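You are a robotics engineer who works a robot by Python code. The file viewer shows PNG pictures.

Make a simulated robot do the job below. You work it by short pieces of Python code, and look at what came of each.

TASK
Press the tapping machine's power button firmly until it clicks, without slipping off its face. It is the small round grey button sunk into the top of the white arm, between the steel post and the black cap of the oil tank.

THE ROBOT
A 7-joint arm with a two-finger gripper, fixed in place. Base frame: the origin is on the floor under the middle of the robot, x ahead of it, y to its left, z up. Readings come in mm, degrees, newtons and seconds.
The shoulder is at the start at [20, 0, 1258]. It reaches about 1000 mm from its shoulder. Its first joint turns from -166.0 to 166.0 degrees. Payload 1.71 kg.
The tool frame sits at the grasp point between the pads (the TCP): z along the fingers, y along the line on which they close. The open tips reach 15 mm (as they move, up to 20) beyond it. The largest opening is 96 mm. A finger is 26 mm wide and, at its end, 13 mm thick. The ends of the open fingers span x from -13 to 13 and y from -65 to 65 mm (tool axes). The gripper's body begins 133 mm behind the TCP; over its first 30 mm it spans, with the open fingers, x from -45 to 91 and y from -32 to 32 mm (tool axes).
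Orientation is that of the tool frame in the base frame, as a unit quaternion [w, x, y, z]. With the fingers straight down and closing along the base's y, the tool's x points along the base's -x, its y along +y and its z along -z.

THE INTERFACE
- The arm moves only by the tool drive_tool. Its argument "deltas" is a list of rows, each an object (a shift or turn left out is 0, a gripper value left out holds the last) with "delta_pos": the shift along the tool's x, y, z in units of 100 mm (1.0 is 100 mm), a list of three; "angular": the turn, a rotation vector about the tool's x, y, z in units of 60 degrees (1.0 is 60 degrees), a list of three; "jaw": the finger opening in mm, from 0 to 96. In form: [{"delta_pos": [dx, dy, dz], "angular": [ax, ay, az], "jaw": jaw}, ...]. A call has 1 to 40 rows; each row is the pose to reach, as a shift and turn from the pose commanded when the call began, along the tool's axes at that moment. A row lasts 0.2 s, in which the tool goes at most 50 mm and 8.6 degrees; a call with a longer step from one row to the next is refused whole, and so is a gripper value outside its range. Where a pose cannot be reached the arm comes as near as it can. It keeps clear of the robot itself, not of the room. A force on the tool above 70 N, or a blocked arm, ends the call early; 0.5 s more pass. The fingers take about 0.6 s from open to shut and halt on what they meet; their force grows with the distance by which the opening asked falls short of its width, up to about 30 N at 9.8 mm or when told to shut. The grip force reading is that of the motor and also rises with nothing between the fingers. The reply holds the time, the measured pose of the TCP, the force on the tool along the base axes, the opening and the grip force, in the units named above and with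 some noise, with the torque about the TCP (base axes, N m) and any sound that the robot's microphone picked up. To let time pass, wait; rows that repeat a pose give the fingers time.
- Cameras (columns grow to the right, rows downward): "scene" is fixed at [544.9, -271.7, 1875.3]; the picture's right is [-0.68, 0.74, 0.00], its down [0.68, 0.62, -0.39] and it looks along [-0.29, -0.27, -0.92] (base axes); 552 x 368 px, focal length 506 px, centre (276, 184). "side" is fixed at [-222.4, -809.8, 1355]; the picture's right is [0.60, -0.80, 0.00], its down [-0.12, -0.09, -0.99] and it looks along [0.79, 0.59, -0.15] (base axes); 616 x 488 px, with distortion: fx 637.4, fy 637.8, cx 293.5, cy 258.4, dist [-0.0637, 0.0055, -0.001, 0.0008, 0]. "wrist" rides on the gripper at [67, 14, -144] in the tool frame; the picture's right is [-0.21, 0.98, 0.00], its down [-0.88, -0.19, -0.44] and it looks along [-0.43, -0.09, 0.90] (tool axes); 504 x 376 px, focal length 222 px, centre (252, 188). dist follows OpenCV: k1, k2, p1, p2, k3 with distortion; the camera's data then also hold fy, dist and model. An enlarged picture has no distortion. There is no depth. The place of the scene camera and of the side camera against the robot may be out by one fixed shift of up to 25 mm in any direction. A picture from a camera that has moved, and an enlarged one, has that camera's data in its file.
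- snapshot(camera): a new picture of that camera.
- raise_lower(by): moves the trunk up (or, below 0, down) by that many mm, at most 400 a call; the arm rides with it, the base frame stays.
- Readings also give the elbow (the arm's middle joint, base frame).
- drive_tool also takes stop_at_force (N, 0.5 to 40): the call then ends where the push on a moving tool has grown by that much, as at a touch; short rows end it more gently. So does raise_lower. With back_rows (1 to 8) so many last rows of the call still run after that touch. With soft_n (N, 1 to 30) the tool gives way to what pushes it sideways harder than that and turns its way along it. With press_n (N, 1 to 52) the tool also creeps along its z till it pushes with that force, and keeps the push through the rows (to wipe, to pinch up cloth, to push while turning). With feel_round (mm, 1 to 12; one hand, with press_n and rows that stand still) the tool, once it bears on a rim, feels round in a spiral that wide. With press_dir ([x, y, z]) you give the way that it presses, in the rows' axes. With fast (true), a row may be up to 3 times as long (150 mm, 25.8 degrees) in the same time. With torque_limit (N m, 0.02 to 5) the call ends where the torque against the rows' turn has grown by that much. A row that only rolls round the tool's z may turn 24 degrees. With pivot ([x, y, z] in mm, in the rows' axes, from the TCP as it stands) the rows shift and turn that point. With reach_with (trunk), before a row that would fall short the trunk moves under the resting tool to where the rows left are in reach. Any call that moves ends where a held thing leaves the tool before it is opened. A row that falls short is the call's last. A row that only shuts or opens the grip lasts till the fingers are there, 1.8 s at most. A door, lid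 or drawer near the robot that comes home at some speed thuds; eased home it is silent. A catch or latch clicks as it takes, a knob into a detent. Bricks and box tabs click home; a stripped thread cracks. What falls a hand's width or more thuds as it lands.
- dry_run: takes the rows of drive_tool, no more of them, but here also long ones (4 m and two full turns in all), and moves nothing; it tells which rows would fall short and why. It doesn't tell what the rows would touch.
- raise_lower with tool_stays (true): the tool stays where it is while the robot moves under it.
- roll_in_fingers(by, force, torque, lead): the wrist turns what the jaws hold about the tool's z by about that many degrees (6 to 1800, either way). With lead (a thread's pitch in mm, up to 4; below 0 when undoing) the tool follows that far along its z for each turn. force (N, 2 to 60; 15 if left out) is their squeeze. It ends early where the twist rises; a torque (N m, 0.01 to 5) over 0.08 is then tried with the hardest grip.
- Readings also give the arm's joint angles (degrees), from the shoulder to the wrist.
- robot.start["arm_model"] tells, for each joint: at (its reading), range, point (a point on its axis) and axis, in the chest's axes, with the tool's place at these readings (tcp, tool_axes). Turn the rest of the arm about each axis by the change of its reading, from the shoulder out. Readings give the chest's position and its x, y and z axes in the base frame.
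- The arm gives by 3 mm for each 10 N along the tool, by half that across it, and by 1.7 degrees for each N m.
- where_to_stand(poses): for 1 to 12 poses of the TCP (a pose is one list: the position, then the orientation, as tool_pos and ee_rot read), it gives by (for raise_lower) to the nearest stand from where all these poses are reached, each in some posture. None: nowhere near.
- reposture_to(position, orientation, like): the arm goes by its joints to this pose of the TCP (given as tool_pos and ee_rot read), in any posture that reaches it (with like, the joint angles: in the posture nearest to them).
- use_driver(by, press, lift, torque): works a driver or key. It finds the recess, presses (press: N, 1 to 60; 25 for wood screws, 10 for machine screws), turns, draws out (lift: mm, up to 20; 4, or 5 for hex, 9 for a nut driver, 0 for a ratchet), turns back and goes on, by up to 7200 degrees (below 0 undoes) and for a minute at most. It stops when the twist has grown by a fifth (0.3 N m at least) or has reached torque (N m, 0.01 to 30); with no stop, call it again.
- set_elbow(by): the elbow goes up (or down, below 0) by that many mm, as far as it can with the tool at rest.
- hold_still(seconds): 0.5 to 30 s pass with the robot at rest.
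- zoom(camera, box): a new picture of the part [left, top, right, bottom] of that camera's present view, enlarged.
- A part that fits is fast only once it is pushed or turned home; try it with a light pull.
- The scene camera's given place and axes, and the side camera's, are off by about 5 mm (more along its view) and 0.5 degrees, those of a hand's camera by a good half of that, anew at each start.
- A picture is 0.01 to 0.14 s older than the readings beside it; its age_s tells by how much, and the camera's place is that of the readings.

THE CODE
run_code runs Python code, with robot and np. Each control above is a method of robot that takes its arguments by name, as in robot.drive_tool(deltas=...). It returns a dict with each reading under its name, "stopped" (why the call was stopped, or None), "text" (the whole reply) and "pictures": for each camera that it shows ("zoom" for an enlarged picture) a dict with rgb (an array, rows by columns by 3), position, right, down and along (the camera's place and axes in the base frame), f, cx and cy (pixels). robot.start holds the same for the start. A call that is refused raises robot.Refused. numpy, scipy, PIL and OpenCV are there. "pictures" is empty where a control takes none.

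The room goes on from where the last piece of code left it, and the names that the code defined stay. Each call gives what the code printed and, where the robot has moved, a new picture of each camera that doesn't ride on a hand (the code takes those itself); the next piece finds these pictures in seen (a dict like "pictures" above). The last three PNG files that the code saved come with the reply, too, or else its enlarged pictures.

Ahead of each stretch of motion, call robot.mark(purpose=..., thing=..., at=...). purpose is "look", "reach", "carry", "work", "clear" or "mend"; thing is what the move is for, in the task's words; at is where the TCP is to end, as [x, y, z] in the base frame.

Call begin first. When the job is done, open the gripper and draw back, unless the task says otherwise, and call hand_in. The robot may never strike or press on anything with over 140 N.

Request:
begin()

```text
The code runs in /workdir/runs/start0.
time: 0.0
tool_pos: [110.7, -401.9, 1301.7]
ee_rot: [0.001, 0.0, 1.0, -0.001]
contact_force: [-0.8, -0.1, -0.1]
torque: [0.01, 0.01, 0.0]
finger_gap: 95.9
finger_force: 0.2
joint angles: [76.1, 5.8, -5.0, 106.8, 1.5, 67.2, -81.7]
elbow: [36.2, -77.0, 1653.0]
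trunk travel left (down, up): [-337.0, 49.0]
chest position: [21.4, -1.4, 1257.7]
chest axes: [[0.9999, -0.0002, -0.0165], [0.0002, 1.0, 0.0001], [0.0165, -0.0001, 0.9999]]
at 0 s; pictures: scene, side
```

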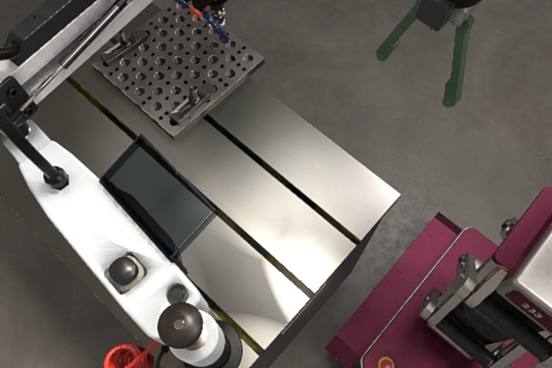

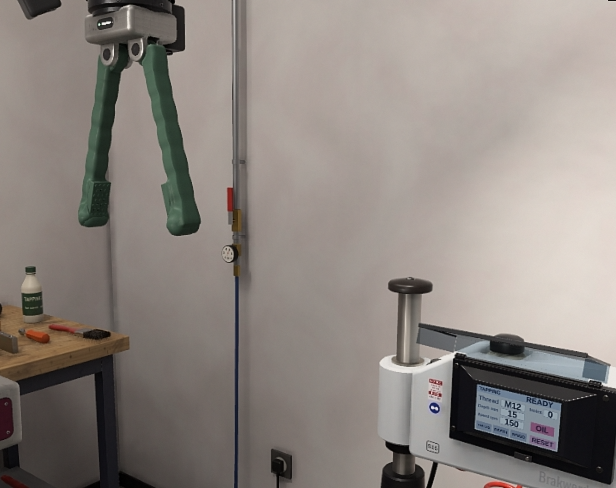

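```python
from PIL import Image
print(robot.start.keys())
print(robot.start['arm_model'])
for k,v in robot.start['pictures'].items():
    print(k,{a:b for a,b in v.items() if a!='rgb'})
z1=robot.zoom(camera='scene',box=[100,240,238,368])
z2=robot.zoom(camera='side',box=[370,260,550,404])
w=robot.snapshot(camera='wrist')
for n,r in (('z1',z1),('z2',z2),('w',w)):
    for k,v in r['pictures'].items():
        print(n,k,v['rgb'].shape,{a:b for a,b in v.items() if a!='rgb'})
        Image.fromarray(v['rgb']).save(n+'.png')
```

```text
dict_keys(['stopped', 'text', 'time', 'tool_pos', 'ee_rot', 'contact_force', 'torque', 'finger_gap', 'finger_force', 'joint angles', 'elbow', 'trunk travel left (down, up)', 'chest position', 'chest axes', 'pictures', 'arm_model'])
{'at': [76.15, 5.83, -5.04, 106.76, 1.51, 67.15, -81.73], 'range': [[-164.0, 164.0], [-84.0, 118.0], [-147.0, 147.0], [2.0, 147.0], [-164.0, 164.0], [-115.0, 115.0], [-172.0, 172.0]], 'point': [[2.1, 0.1, -168.9], [-0.7, 0.1, 0.5], [0.2, -11.8, 120.6], [8.4, -77.4, 397.3], [26.0, -190.6, 391.7], [59.2, -400.1, 304.2], [61.5, -400.3, 234.3]], 'axis': [[0.0165, -0.0001, -0.9999], [0.9708, 0.2394, 0.016], [0.0079, -0.0985, 0.9951], [0.9881, 0.1536, 0.0073], [0.1448, -0.9131, -0.3812], [0.9891, 0.1436, 0.0318], [0.0325, -0.0028, -0.9995]], 'slides': [False, False, False, False, False, False, False], 'tcp': [67.6, -400.8, 47.4], 'tool_axes': [[-0.9995, 0.0003, -0.0325], [0.0004, 1.0, -0.0028], [0.0325, -0.0028, -0.9995]]}
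scene {'position': array([ 544.9, -271.7, 1875.3]), 'right': array([-0.6762,  0.7367,  0.    ]), 'down': array([ 0.6778,  0.6221, -0.3919]), 'along': array([-0.2887, -0.265 , -0.92  ]), 'f': 505.5, 'cx': 276.0, 'cy': 184.0, 'age_s': 0.027}
wrist {'position': array([  42.3, -387.7, 1445.8]), 'right': array([ 0.207 ,  0.9783, -0.0032]), 'down': array([ 0.8762, -0.1839,  0.4456]), 'along': array([ 0.4353, -0.0949, -0.8952]), 'f': 222.1, 'cx': 252.0, 'cy': 188.0, 'age_s': 0.04}
side {'position': array([-222.4, -809.8, 1355. ]), 'right': array([ 0.5989, -0.8008,  0.    ]), 'down': array([-0.1187, -0.0887, -0.989 ]), 'along': array([ 0.792 ,  0.5923, -0.1482]), 'f': 637.4, 'cx': 293.5, 'cy': 258.4, 'fy': 637.8, 'dist': array([-0.0637,  0.0055, -0.001 ,  0.0008,  0.    ]), 'model': 'radial', 'age_s': 0.026}
z1 zoom (368, 552, 3) {'position': array([ 544.9, -271.7, 1875.3]), 'right': array([-0.6762,  0.7367,  0.    ]), 'down': array([ 0.6778,  0.6221, -0.3919]), 'along': array([-0.2887, -0.265 , -0.92  ]), 'f': 1453.4, 'cx': 583.6, 'cy': -161.0, 'age_s': 0.027}
z2 zoom (488, 616, 3) {'position': array([-222.4, -809.8, 1355. ]), 'right': array([ 0.5989, -0.8008,  0.    ]), 'down': array([-0.1187, -0.0887, -0.989 ]), 'along': array([ 0.792 ,  0.5923, -0.1482]), 'f': 2128.0, 'cx': -253.8, 'cy': -5.3, 'age_s': 0.026}
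w wrist (376, 504, 3) {'position': array([  42.3, -387.7, 1445.8]), 'right': array([ 0.207 ,  0.9783, -0.0032]), 'down': array([ 0.8762, -0.1839,  0.4456]), 'along': array([ 0.4353, -0.0949, -0.8952]), 'f': 222.1, 'cx': 252.0, 'cy': 188.0, 'age_s': 0.04}
at 0 s; pictures: z1.png, z2.png, w.png
```

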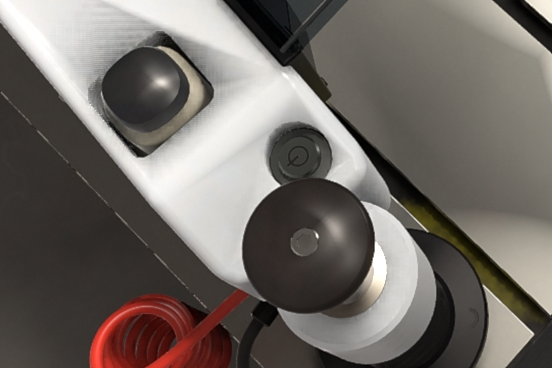

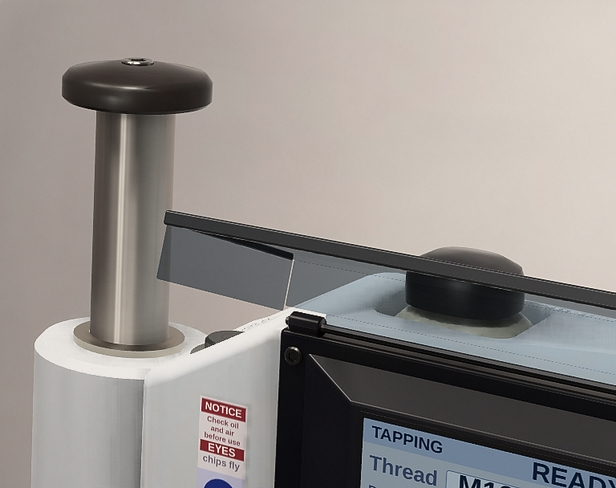

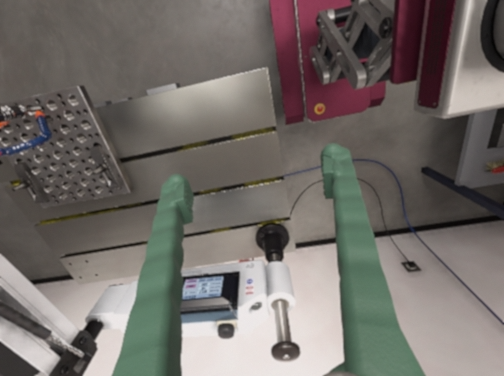

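```python
def Z(cam,box,name):
    r=robot.zoom(camera=cam,box=box)
    v=r['pictures']['zoom']
    Image.fromarray(v['rgb']).resize((v['rgb'].shape[1]*2,v['rgb'].shape[0]*2),Image.BICUBIC).save(name+'.png')
    print(name,v['rgb'].shape,v['f'],v['cx'],v['cy'])
    return v
a=Z('scene',[135,272,227,333],'a')
b=Z('side',[385,320,487,401],'b')
c=Z('wrist',[205,275,325,365],'c')
```

```text
a (368, 552, 3) 3033.2 846.0 -527.0
b (488, 616, 3) 3780.9 -543.0 -366.0
c (376, 504, 3) 927.9 197.7 -363.5
at 0 s; pictures: a.png, b.png, c.png
```

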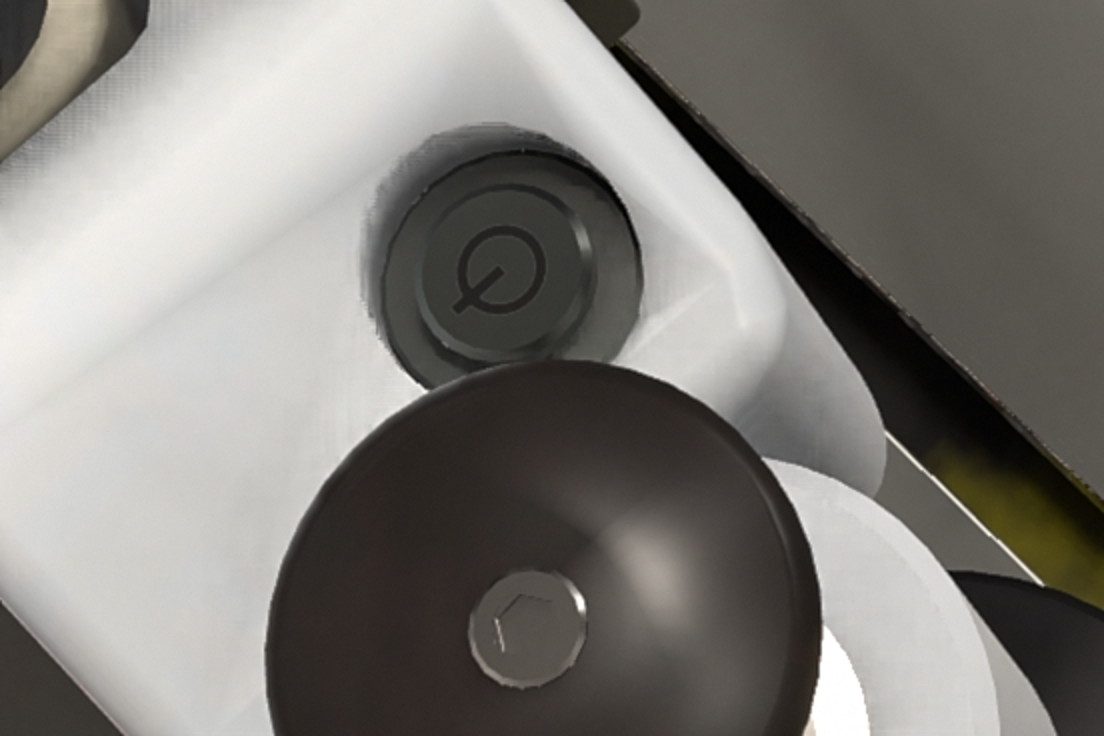

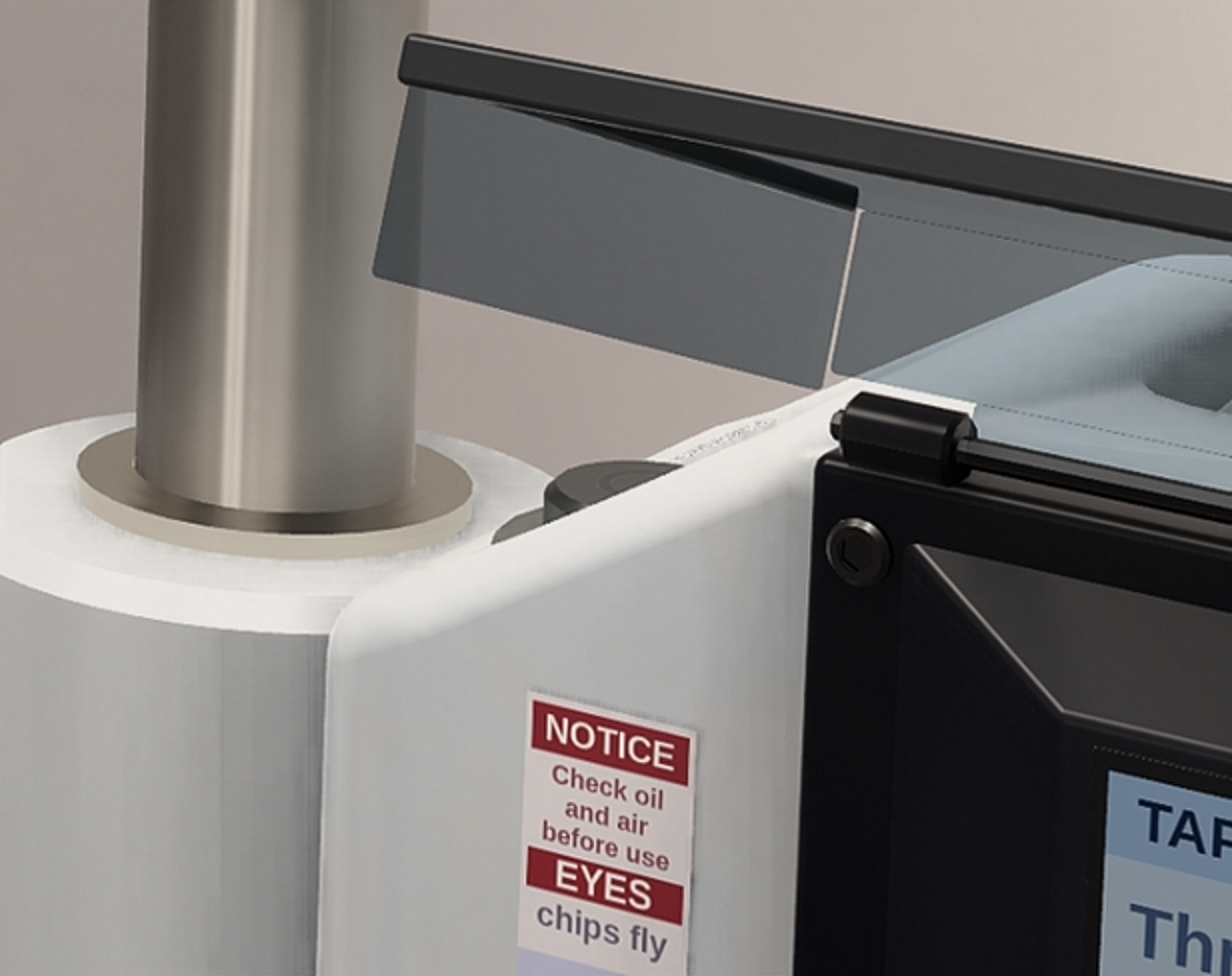

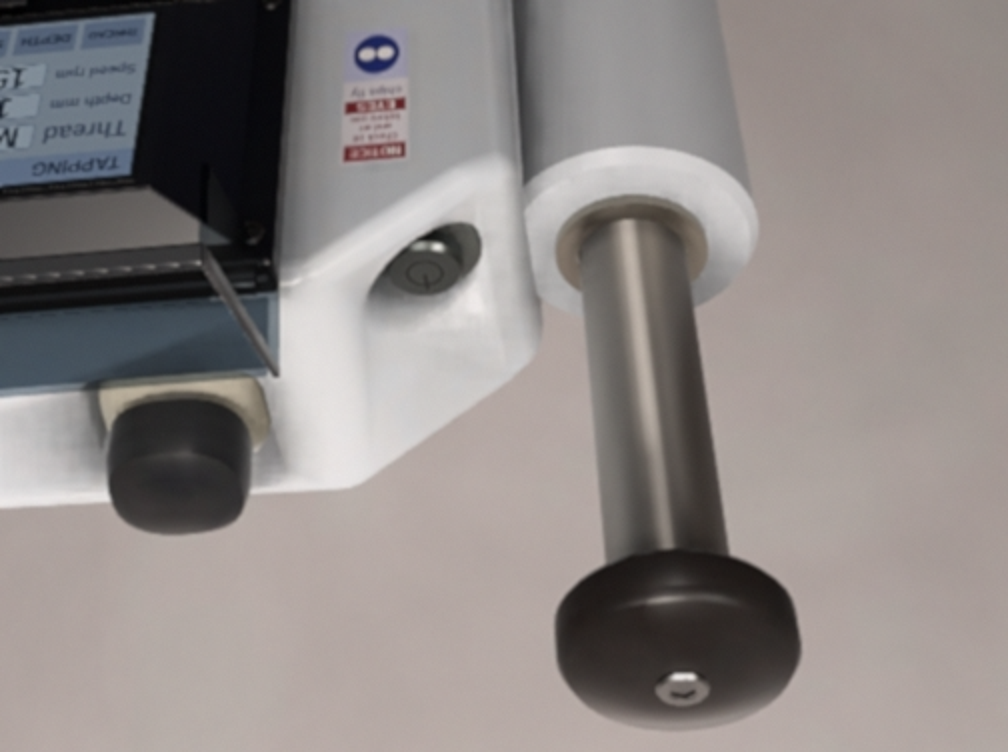

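```python
def ray(v,u,w_):
    d=np.array(v['along'])+np.array(v['right'])*(u-v['cx'])/v['f']+np.array(v['down'])*(w_-v['cy'])/v.get('fy',v['f'])
    return np.array(v['position'],float),d/np.linalg.norm(d)
def tri(rs):
    A=np.zeros((3,3));B=np.zeros(3)
    for p,d in rs:
        M=np.eye(3)-np.outer(d,d);A+=M;B+=M@p
    X=np.linalg.solve(A,B)
    return X.round(1),[round(float(np.linalg.norm(np.cross(X-p,d))),1) for p,d in rs]
def proj(v,X):
    d=np.array(X)-v['position'];z=d@v['along']
    return np.array([v['cx']+v['f']*(d@v['right'])/z, v['cy']+v.get('fy',v['f'])*(d@v['down'])/z])
Z1=z1['pictures']['zoom'];Z2=z2['pictures']['zoom']
ra=ray(a,251,135);rc=ray(c,212,136.5);rb=ray(b,312,238)
print('button a,c',tri([ra,rc]),'a,b',tri([ra,rb]),'b,c',tri([rb,rc]))
ra=ray(a,264,313.5);rc=ray(c,341.5,344.5);rb=ray(Z2,138,61)
print('post a,c',tri([ra,rc]),'a,b',tri([ra,rb]),'b,c',tri([rb,rc]))
ra=ray(Z1,141,87);rc=ray(c,89,245);rb=ray(Z2,465,252)
print('oil a,c',tri([ra,rc]),'a,b',tri([ra,rb]),'b,c',tri([rb,rc]))
d=Z('scene',[360,0,510,120],'d')
e=Z('side',[50,130,220,260],'e')
f=Z('side',[0,0,300,240],'f')
```

```text
button a,c (array([ 538.5, -485.5, 1088.9]), [0.3, 0.3]) a,b (array([ 537.5, -480.4, 1099.9]), [2.6, 2.6]) b,c (array([ 522.9, -482.8, 1102.1]), [1.9, 1.9])
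post a,c (array([ 564.1, -426.7, 1190.7]), [0.7, 0.7]) a,b (array([ 563.3, -424.5, 1198.8]), [1.2, 1.2]) b,c (array([ 553.9, -426.4, 1198.1]), [2.5, 2.5])
oil a,c (array([ 569.9, -564.1, 1123.1]), [0.3, 0.3]) a,b (array([ 569.6, -558.1, 1138.5]), [0.3, 0.3]) b,c (array([ 554. , -560.6, 1138.2]), [5.0, 5.0])
d (368, 552, 3) 1550.3 -211.6 564.3
e (488, 616, 3) 2269.1 877.9 471.7
f (488, 616, 3) 1263.4 599.8 524.0
at 0 s; pictures: d.png, e.png, f.png
```

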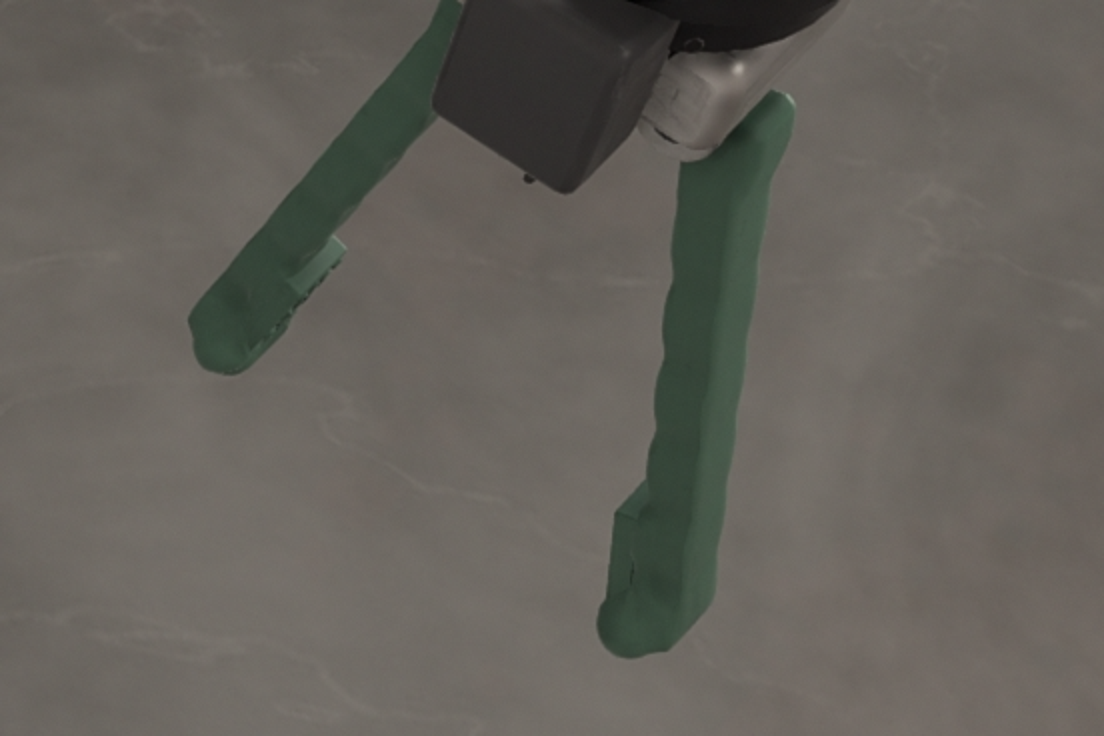

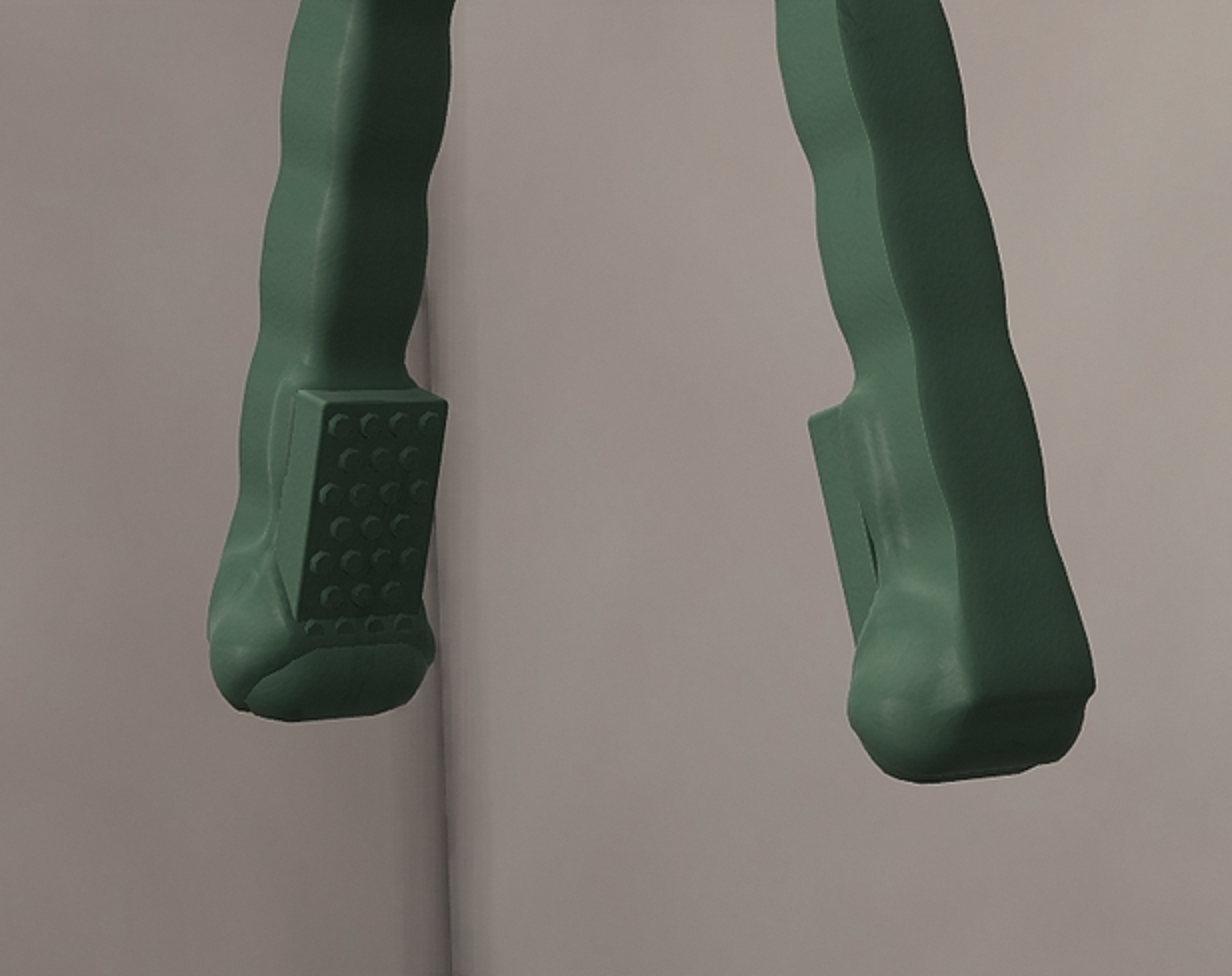

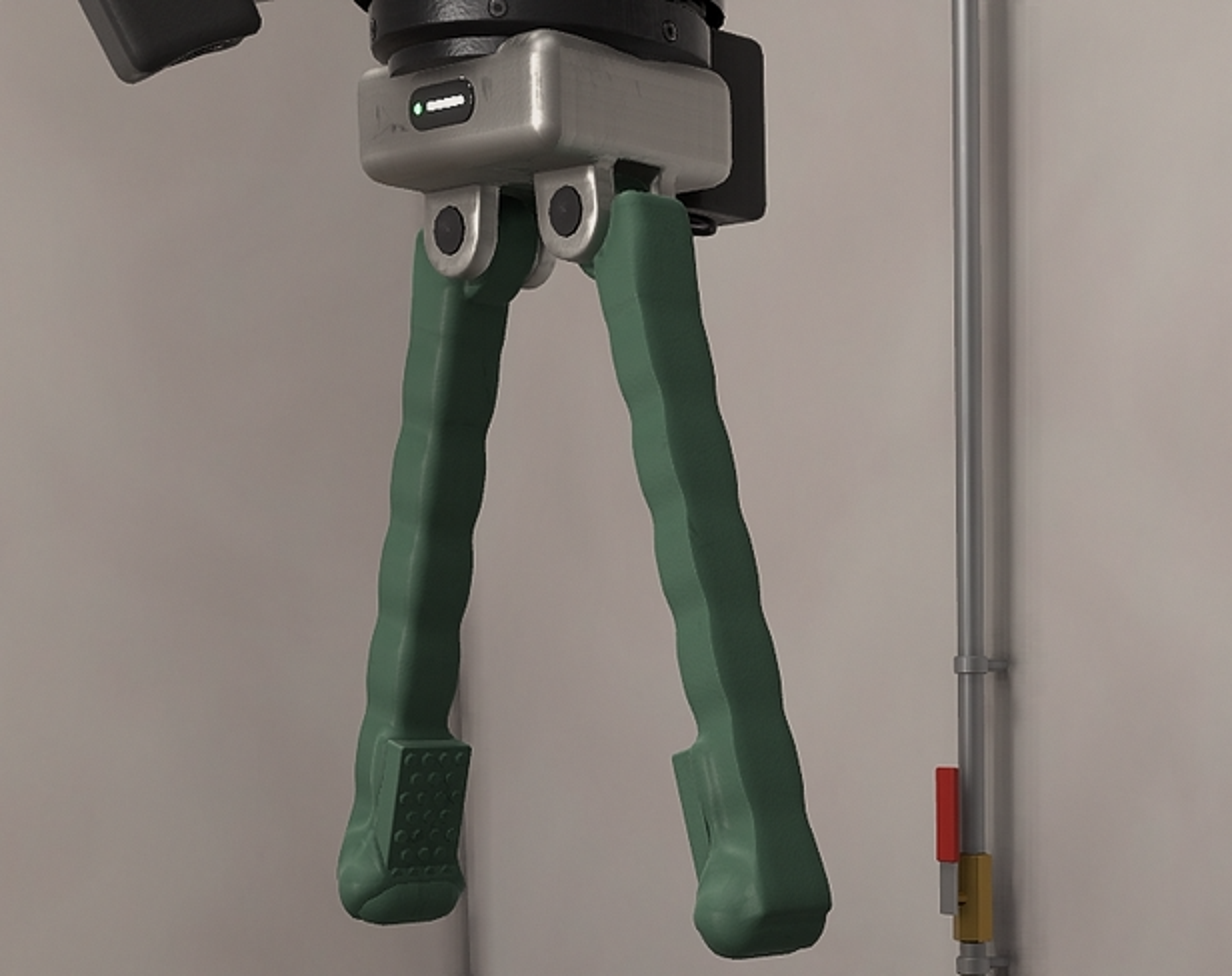

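```python
from scipy.spatial.transform import Rotation as R, Slerp
def Rq(q): return R.from_quat([q[1],q[2],q[3],q[0]])
p0=np.array(robot.start['tool_pos']);R0=Rq(robot.start['ee_rot'])
for s in (-1,1):
    print('scene ball',proj(d,p0+R0.apply([-6,s*56,8]))*2,'side tip',proj(e,p0+R0.apply([0,s*56,15]))*2)
# other features
print('visor hinge corner',tri([ray(b,858/2,197/2),ray(c,203/2,250/2)]))
print('visor outer corner',tri([ray(b,410/2,50/2),ray(c,275/2,375/2)]))
print('screw',tri([ray(b,858/2,552/2),ray(c,254/2,233/2)]))
print('arm corner',tri([ray(b,345/2,610/2),ray(c,490/2,165/2)]), tri([ray(a,750/2,290/2),ray(c,490/2,165/2)]))
Rdown=R.from_matrix(np.array([[-1,0,0],[0,1,0],[0,0,-1]]))
def rows_to(pc,Rc,pts,Rs,jaws=None):
    out=[]
    for i,(p,r) in enumerate(zip(pts,Rs)):
        row={'delta_pos':(Rc.inv().apply(np.array(p)-pc)/100).tolist(),'angular':(np.degrees((Rc.inv()*r).as_rotvec())/60).tolist()}
        if jaws is not None: row['jaw']=float(jaws[i])
        out.append(row)
    return out
Rt=R.from_euler('z',75,degrees=True)*Rdown
p1=np.array([532,-486,1250.])
n=16
s=np.arange(1,n+1)/n; s=s*s*(3-2*s)
pts=[p0+(p1-p0)*np.array([t,t,t**2]) for t in s]
sl=Slerp([0,1],R.concatenate([R0,Rt]))
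rows=rows_to(p0,R0,pts,[sl(t) for t in s],[max(0,96*(1-(i+1)/8)) for i in range(n)])
print(robot.dry_run(deltas=rows)['text'])
print(robot.dry_run(deltas=rows+rows_to(p0,R0,[[535,-485,1100]],[Rt]))['text'])
g=Z('scene',[0,0,276,368],'g')
```

```text
scene ball [244.08453447 348.16263012] side tip [981.80894592 912.20627796]
scene ball [650.15587472 633.08442001] side tip [333.65978887 835.64993105]
visor hinge corner (array([ 453.3, -529.5, 1148.7]), [12.0, 12.0])
visor outer corner (array([ 440.2, -499.3, 1174.5]), [4.6, 4.6])
screw (array([ 487.1, -523.4, 1110.2]), [2.7, 2.7])
arm corner (array([ 502.4, -459.6, 1087.3]), [2.6, 2.6]) (array([ 518.1, -462.6, 1072.4]), [1.7, 1.7])
every row is in reach
every row is in reach
g (368, 552, 3) 505.5 276.0 184.0
at 0 s; pictures: scene, side, g.png
```

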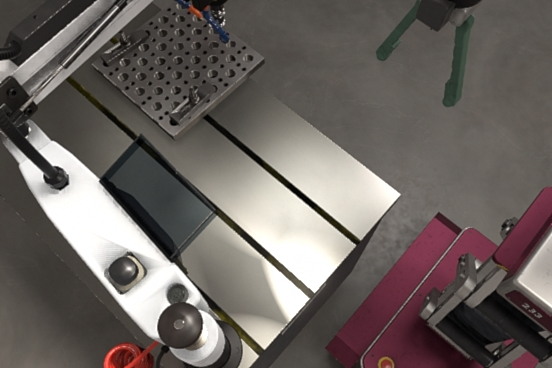

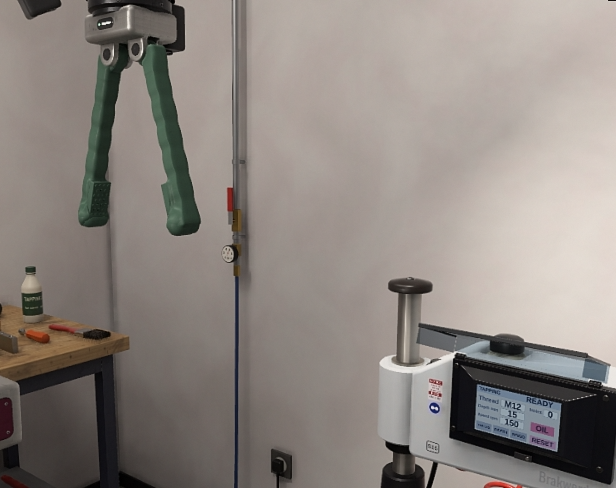

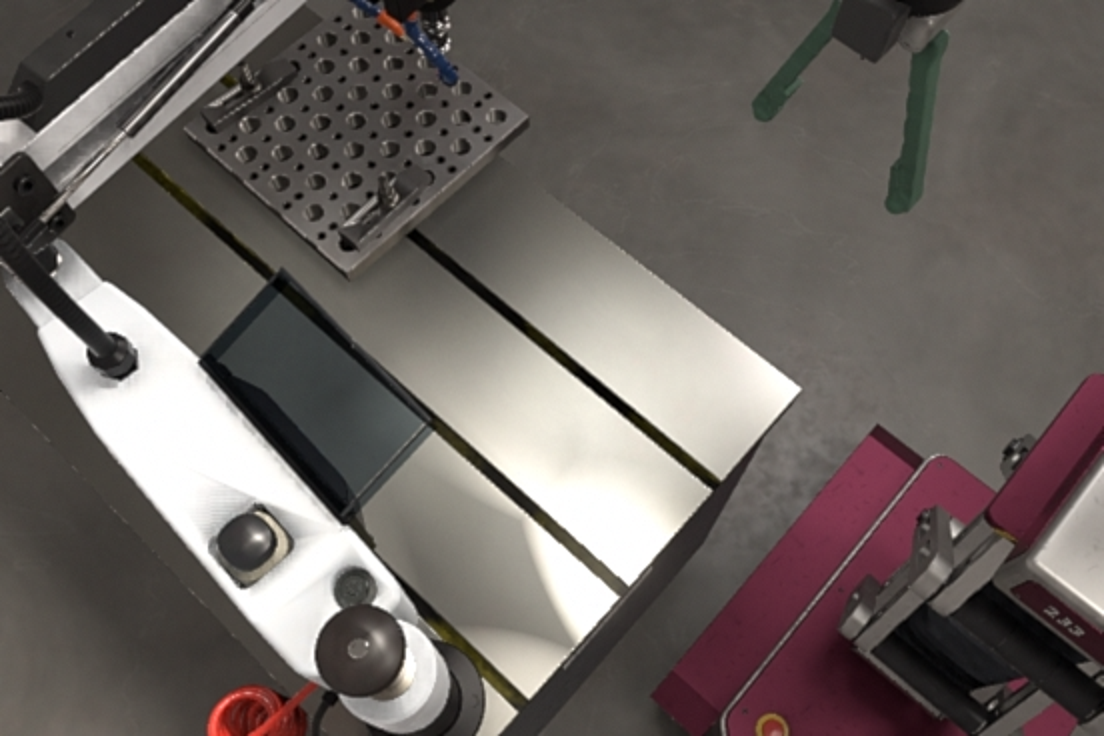

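```python
p1=np.array([535,-486,1235.])
pts=[p0+(p1-p0)*np.array([t,t,t**2]) for t in s]
rows=rows_to(p0,R0,pts,[sl(t) for t in s],[max(0,96*(1-(i+1)/8)) for i in range(n)])
robot.mark(purpose='reach',thing='power button',at=p1.tolist())
r1=robot.drive_tool(deltas=rows)
print(r1['text'])
w1=robot.snapshot(camera='wrist')['pictures']['wrist']
Image.fromarray(w1['rgb']).resize((1008,752),Image.BICUBIC).save('w1.png')
u,v_=proj(w1,[538,-485,1087]);print(u,v_)
c1=Z('wrist',[int(u-42),int(v_-31),int(u+42),int(v_+32)],'c1')
b1=Z('side',[360,200,520,380],'b1')
```

```text
time: 3.8
tool_pos: [533.7, -485.4, 1234.6]
ee_rot: [-0.003, -0.607, 0.795, 0.007]
contact_force: [0.2, -0.4, 0.3]
torque: [-0.01, -0.03, -0.01]
finger_gap: 0.0
finger_force: 26.9
joint angles: [48.1, 57.3, 13.9, 30.0, -11.2, 93.5, -116.0]
elbow: [266.0, -261.3, 1442.6]
joints allow a turn about the tool's z of: [290.0, -50.0]
trunk travel left (down, up): [-337.0, 49.0]
chest position: [21.6, -1.5, 1257.7]
chest axes: [[0.9999, -0.0002, -0.0166], [0.0002, 1.0, 0.0001], [0.0166, -0.0001, 0.9999]]
248.30956318373796 137.13997153033654
c1 (376, 504, 3) 1325.6 275.9 489.4
b1 (488, 616, 3) 1711.2 -88.6 157.6
at 4 s; pictures: scene, side, w1.png, c1.png, b1.png
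```

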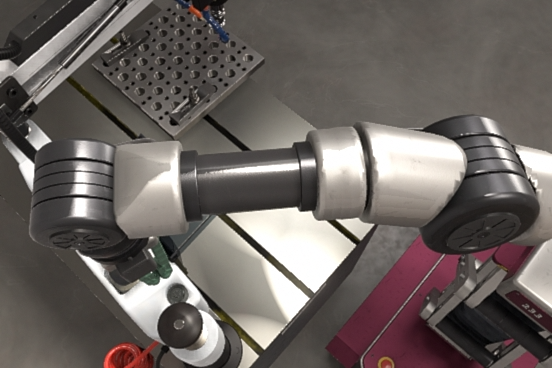

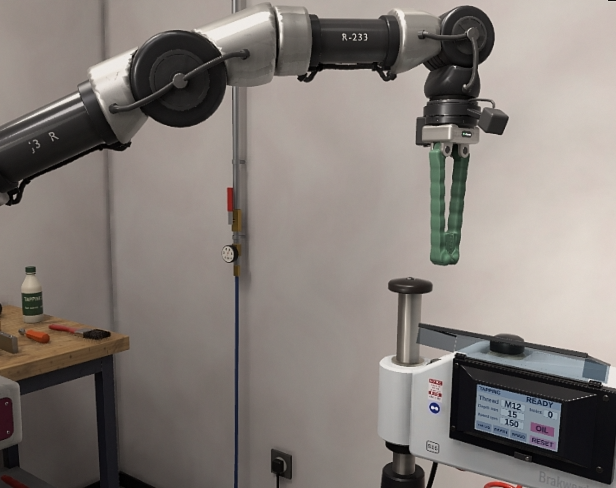

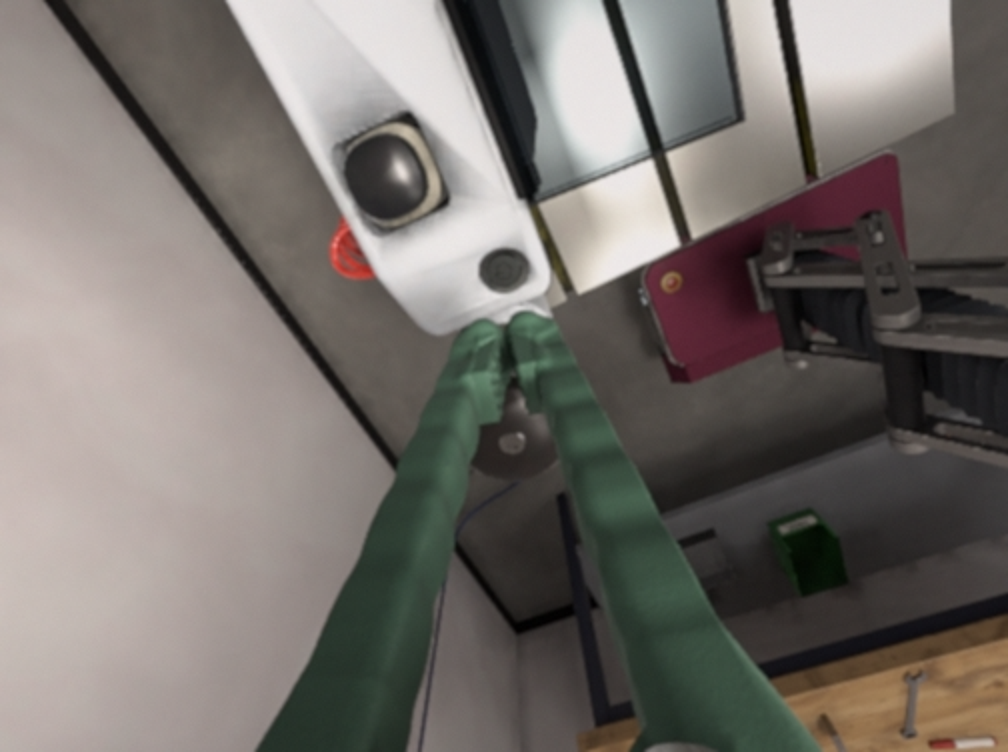

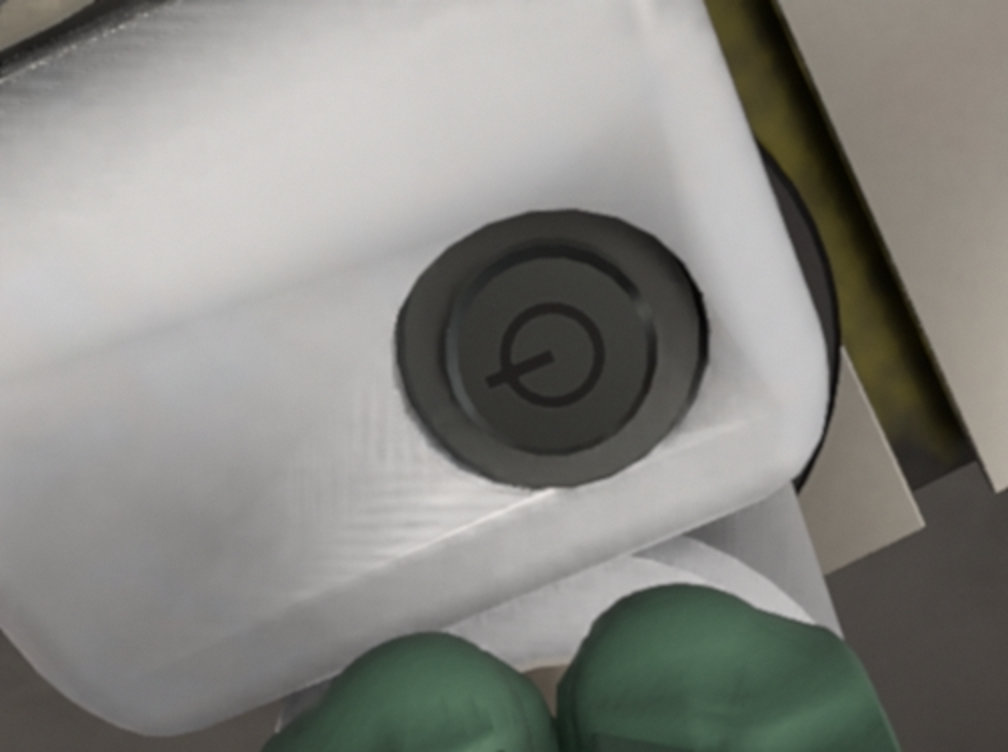

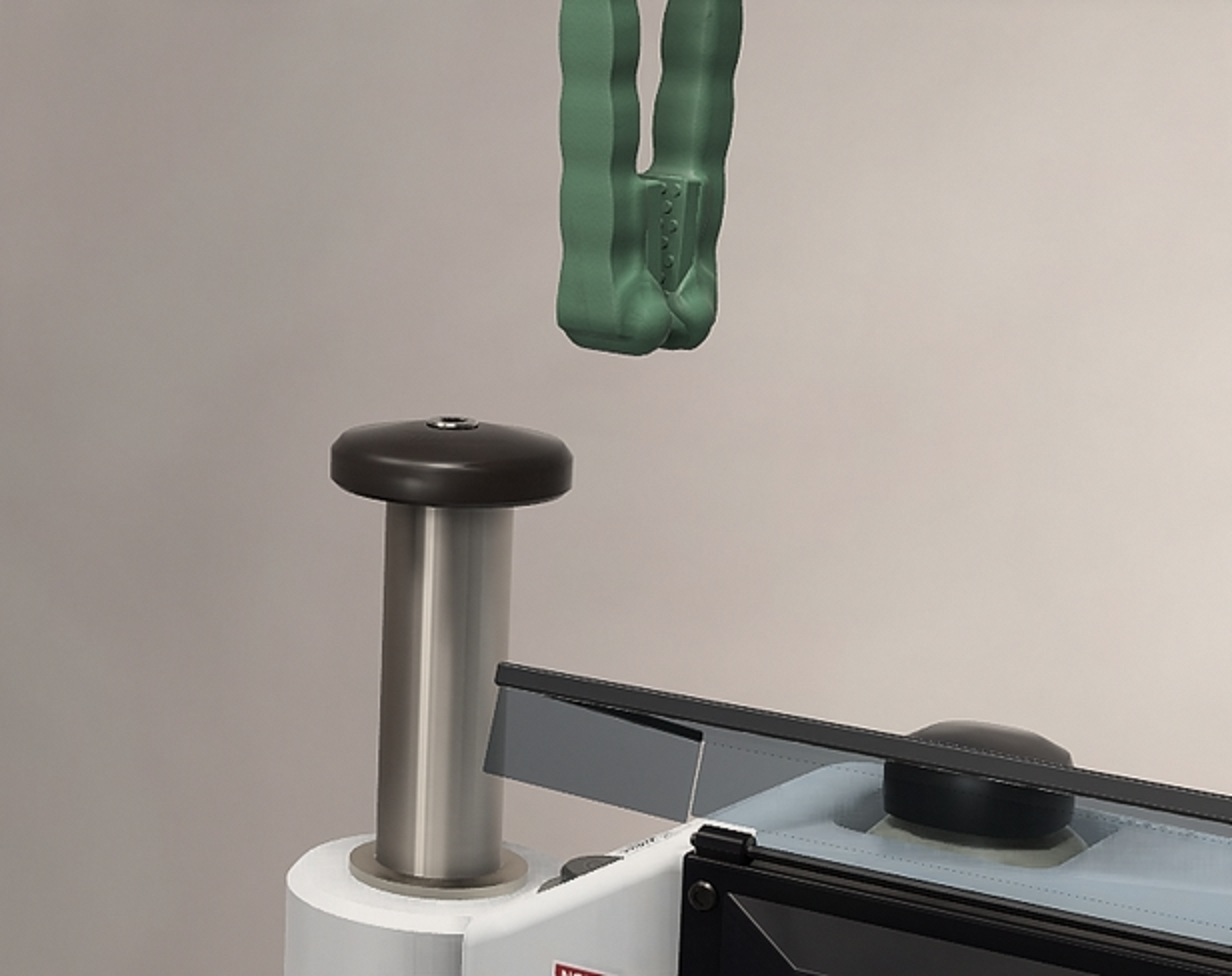

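```python
rc1=ray(c1,553/2,355/2);rc=ray(c,212,136.5)
print('button',tri([rc1,rc]))
print('post',tri([ray(w1,256,221.3),ray(c,341.5,344.5)]))
pT=np.array(r1['tool_pos']);RT=Rq(r1['ee_rot'])
print(RT.as_matrix().round(3))
X=tri([rc1,rc])[0]
def onz(v,u,w_,z):
    p,dd=ray(v,u,w_);return (p+dd*(z-p[2])/dd[2]).round(1)
for q in [(445,355),(657,350),(553,240),(553,457),(395,350),(708,330),(565,210),(550,488)]:
    P=onz(c1,q[0]/2,q[1]/2,X[2]);print(q,P,np.linalg.norm(P-X).round(1))
t1=Z('wrist',[210,140,294,203],'t1')
for q in [(0,0,19),(0,0,12),(6,0,12),(13,7,12),(13,-7,12)]:
    print(q,proj(t1,pT+RT.apply(q))*2,proj(b1,pT+RT.apply(q))*2)
t2=Z('side',[400,210,502,291],'t2')
t3=Z('scene',[115,245,207,306],'t3')
```

```text
button (array([ 532.5, -484.8, 1092.8]), [0.8, 0.8])
post (array([ 559.8, -426.5, 1191.9]), [1.0, 1.0])
[[-0.263 -0.965 -0.013]
 [-0.965  0.263  0.007]
 [-0.004  0.015 -1.   ]]
(445, 355) [ 542.5 -491.  1092.8] 11.8
(657, 350) [ 522.  -480.9 1092.8] 11.2
(553, 240) [ 526.6 -496.5 1092.8] 13.1
(553, 457) [ 537.3 -475.6 1092.8] 10.4
(395, 350) [ 547.1 -493.9 1092.8] 17.2
(708, 330) [ 516.1 -480.3 1092.8] 17.0
(565, 210) [ 524.1 -498.6 1092.8] 16.2
(550, 488) [ 539.2 -472.7 1092.8] 13.8
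t1 (376, 504, 3) 1325.6 252.0 286.5
(0, 0, 19) [520.93898551 393.92315732] [635.82569582 396.83980859]
(0, 0, 12) [521.65710359 435.68717026] [637.23544497 367.68437355]
(6, 0, 12) [502.45057155 350.65305097] [657.62598525 371.06017288]
(13, 7, 12) [589.58876413 225.93285325] [662.59295644 377.67247673]
(13, -7, 12) [369.8075072  269.98859989] [700.63630484 372.4523141 ]
t2 (488, 616, 3) 3805.4 -636.9 290.7
t3 (368, 552, 3) 3033.2 966.0 -365.0
at 4 s; pictures: t1.png, t2.png, t3.png
```

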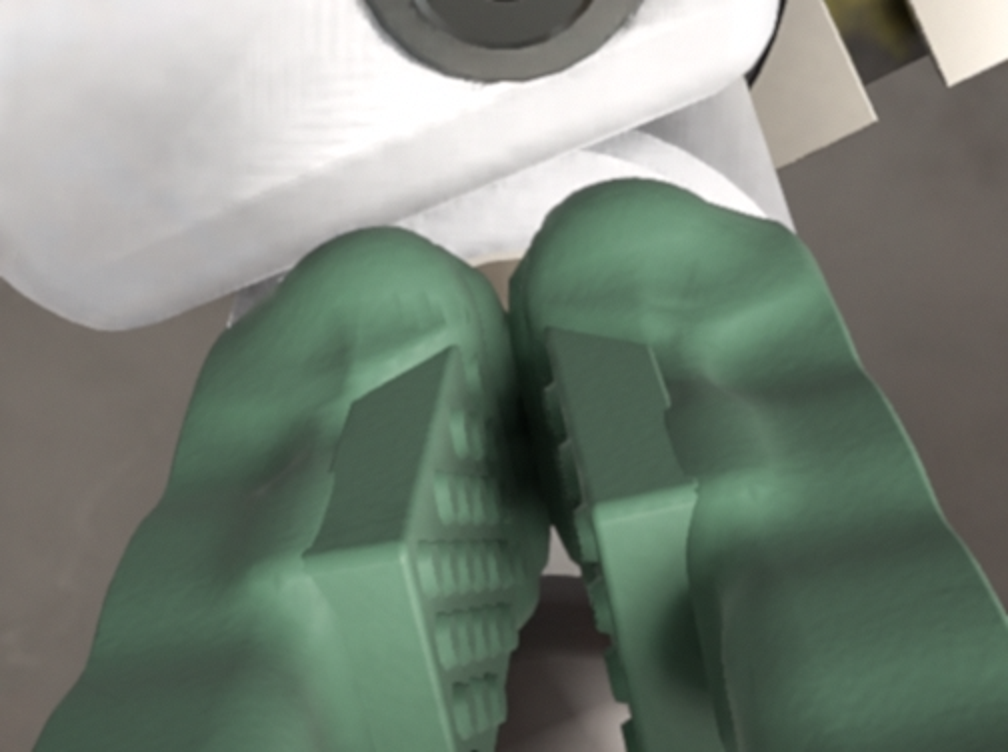

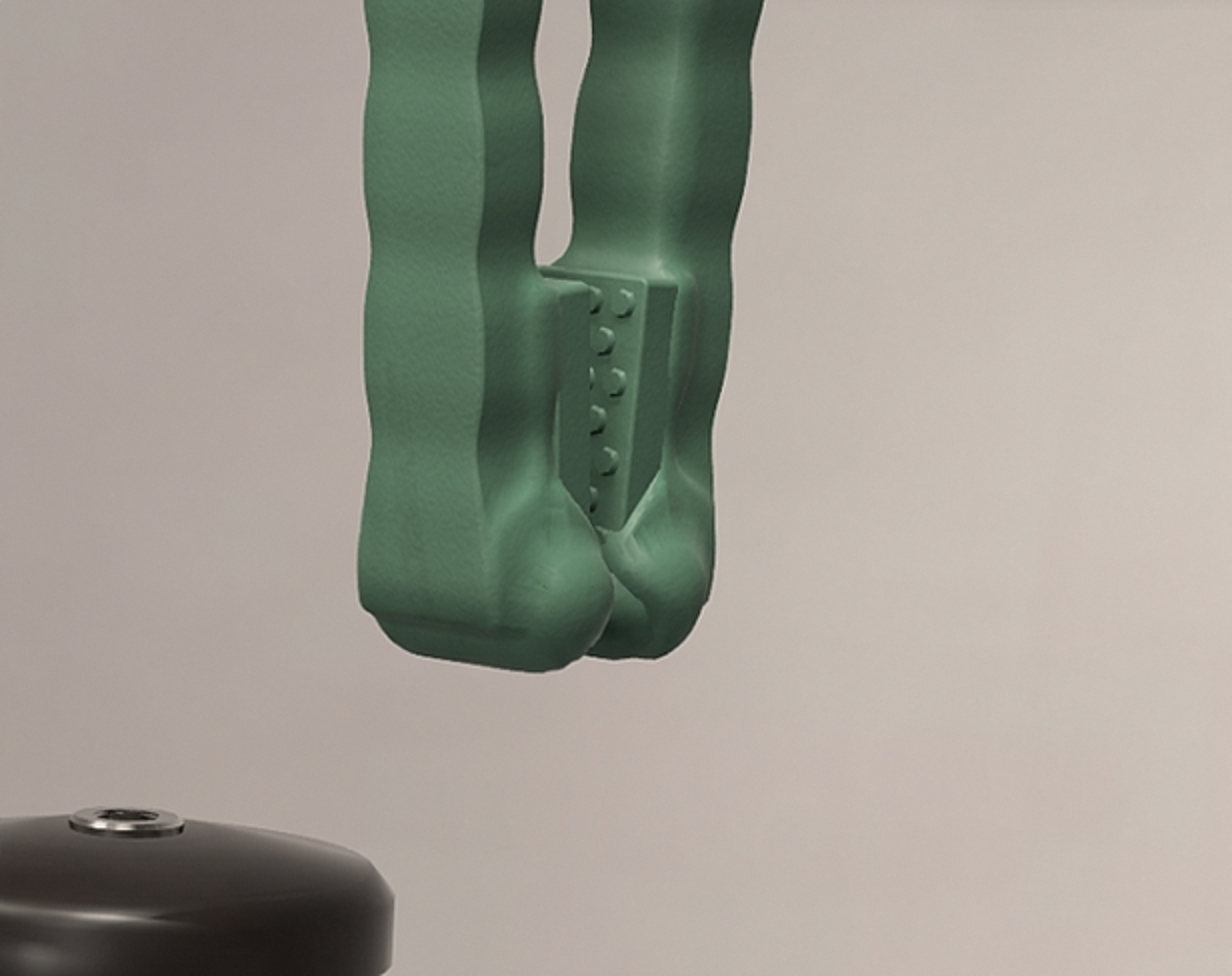

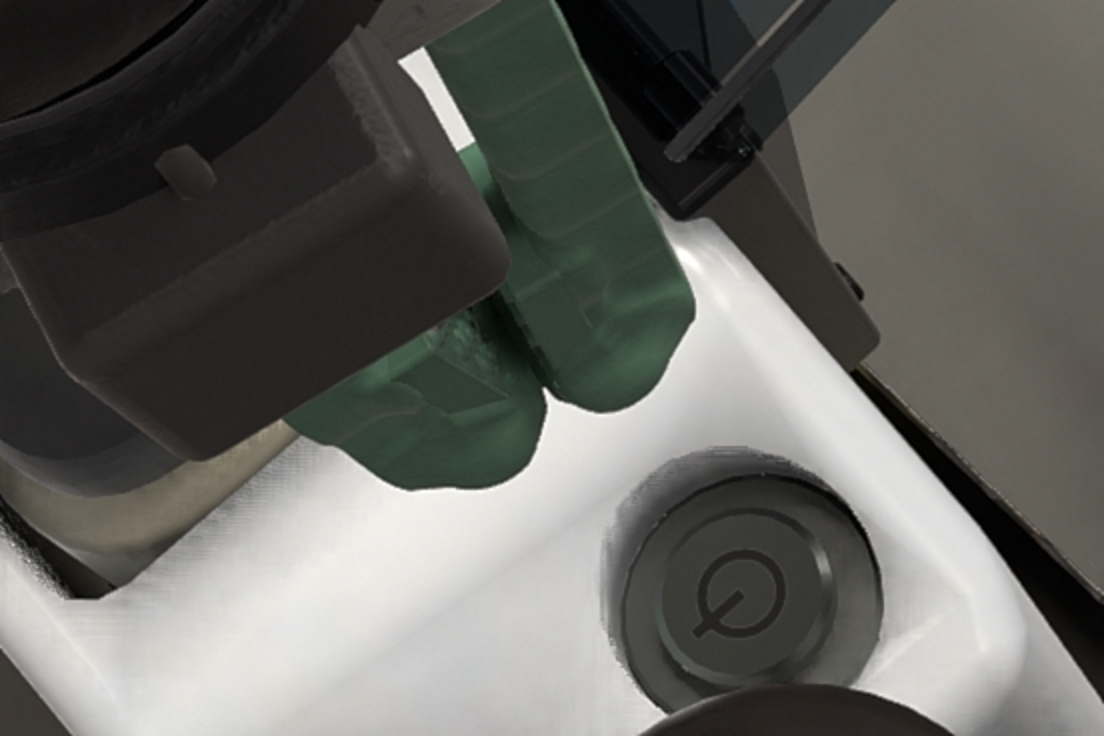

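```python
print('visor outer',tri([ray(w1,371,60.5),ray(c,137.5,187.5)]), tri([ray(w1,371,60.5),ray(g,217,212.5)]))
print('visor hinge',tri([ray(w1,268,100),ray(t3,336,79)]))
for q,z in [((830,400),1080),((795,482),1078),((755,140),1100),((705,0),1115)]:
    print(q,onz(c1,q[0]/2,q[1]/2,z))
gap=32
for sg in (0,1,2): print(X+Rt.apply([0,sg*(gap/2+8.5),0]))
```

```text
visor outer (array([ 421.5, -506. , 1189.8]), [10.2, 10.2]) (array([ 412.9, -510.7, 1169. ]), [3.8, 3.8])
visor hinge (array([ 502.3, -519.9, 1133.1]), [5.4, 5.4])
(830, 400) [ 507.7 -463.8 1080. ]
(795, 482) [ 515.3 -456.3 1078. ]
(755, 140) [ 503.3 -497.2 1100. ]
(705, 0) [ 502.2 -513.6 1115. ]
[ 532.5 -484.8 1092.8]
[ 508.83481726 -478.45893339 1092.8       ]
[ 485.16963451 -472.11786679 1092.8       ]
at 4 s; pictures: none, as the robot has not moved
```

```python
gap=34
p2=X+Rt.apply([-1.0,gap/2+8.5,0]);p2[2]=1133
n=8
s=np.arange(1,n+1)/n; s=s*s*(3-2*s)
sxy=np.minimum(1,np.arange(1,n+1)/6);sxy=sxy*sxy*(3-2*sxy)
pts=[pT+(p2-pT)*np.array([u,u,t]) for u,t in zip(sxy,s)]
rows=rows_to(pT,Rt,pts,[Rt]*n,[gap*u if gap*u>12 else 0 for u in sxy])
robot.mark(purpose='reach',thing='power button',at=p2.round(1).tolist())
r2=robot.drive_tool(deltas=rows)
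print(p2);print(r2['text'])
pT=np.array(r2['tool_pos']);RT=Rq(r2['ee_rot'])
w2=robot.snapshot(camera='wrist')['pictures']['wrist']
u,v_=proj(w2,X);print(u,v_)
c2=Z('wrist',[int(u-42),int(v_-25),int(u+42),int(v_+38)],'c2')
b2=Z('side',[385,310,487,391],'b2')
a2=Z('scene',[130,255,222,316],'a2')
```

```text
[ 508.12771047 -477.23418852 1133.        ]
time: 6.5
tool_pos: [507.1, -477.1, 1133.5]
ee_rot: [-0.003, -0.608, 0.794, 0.0]
contact_force: [0.0, 0.3, -0.2]
torque: [0.0, 0.0, 0.0]
finger_gap: 34.8
finger_force: 0.1
joint angles: [52.0, 51.4, 13.8, 59.8, -11.2, 69.3, -114.4]
elbow: [234.5, -260.4, 1478.4]
joints allow a turn about the tool's z of: [310.0, -70.0]
trunk travel left (down, up): [-337.0, 49.0]
chest position: [21.5, -1.4, 1257.7]
chest axes: [[0.9999, -0.0002, -0.0165], [0.0002, 1.0, 0.0], [0.0165, 0.0, 0.9999]]
222.56070099800672 170.5691946173278
c2 (376, 504, 3) 1325.6 431.0 256.6
b2 (488, 616, 3) 3784.9 -543.4 -307.0
a2 (368, 552, 3) 3033.2 876.0 -425.0
at 6 s; pictures: scene, side, c2.png, b2.png, a2.png
```

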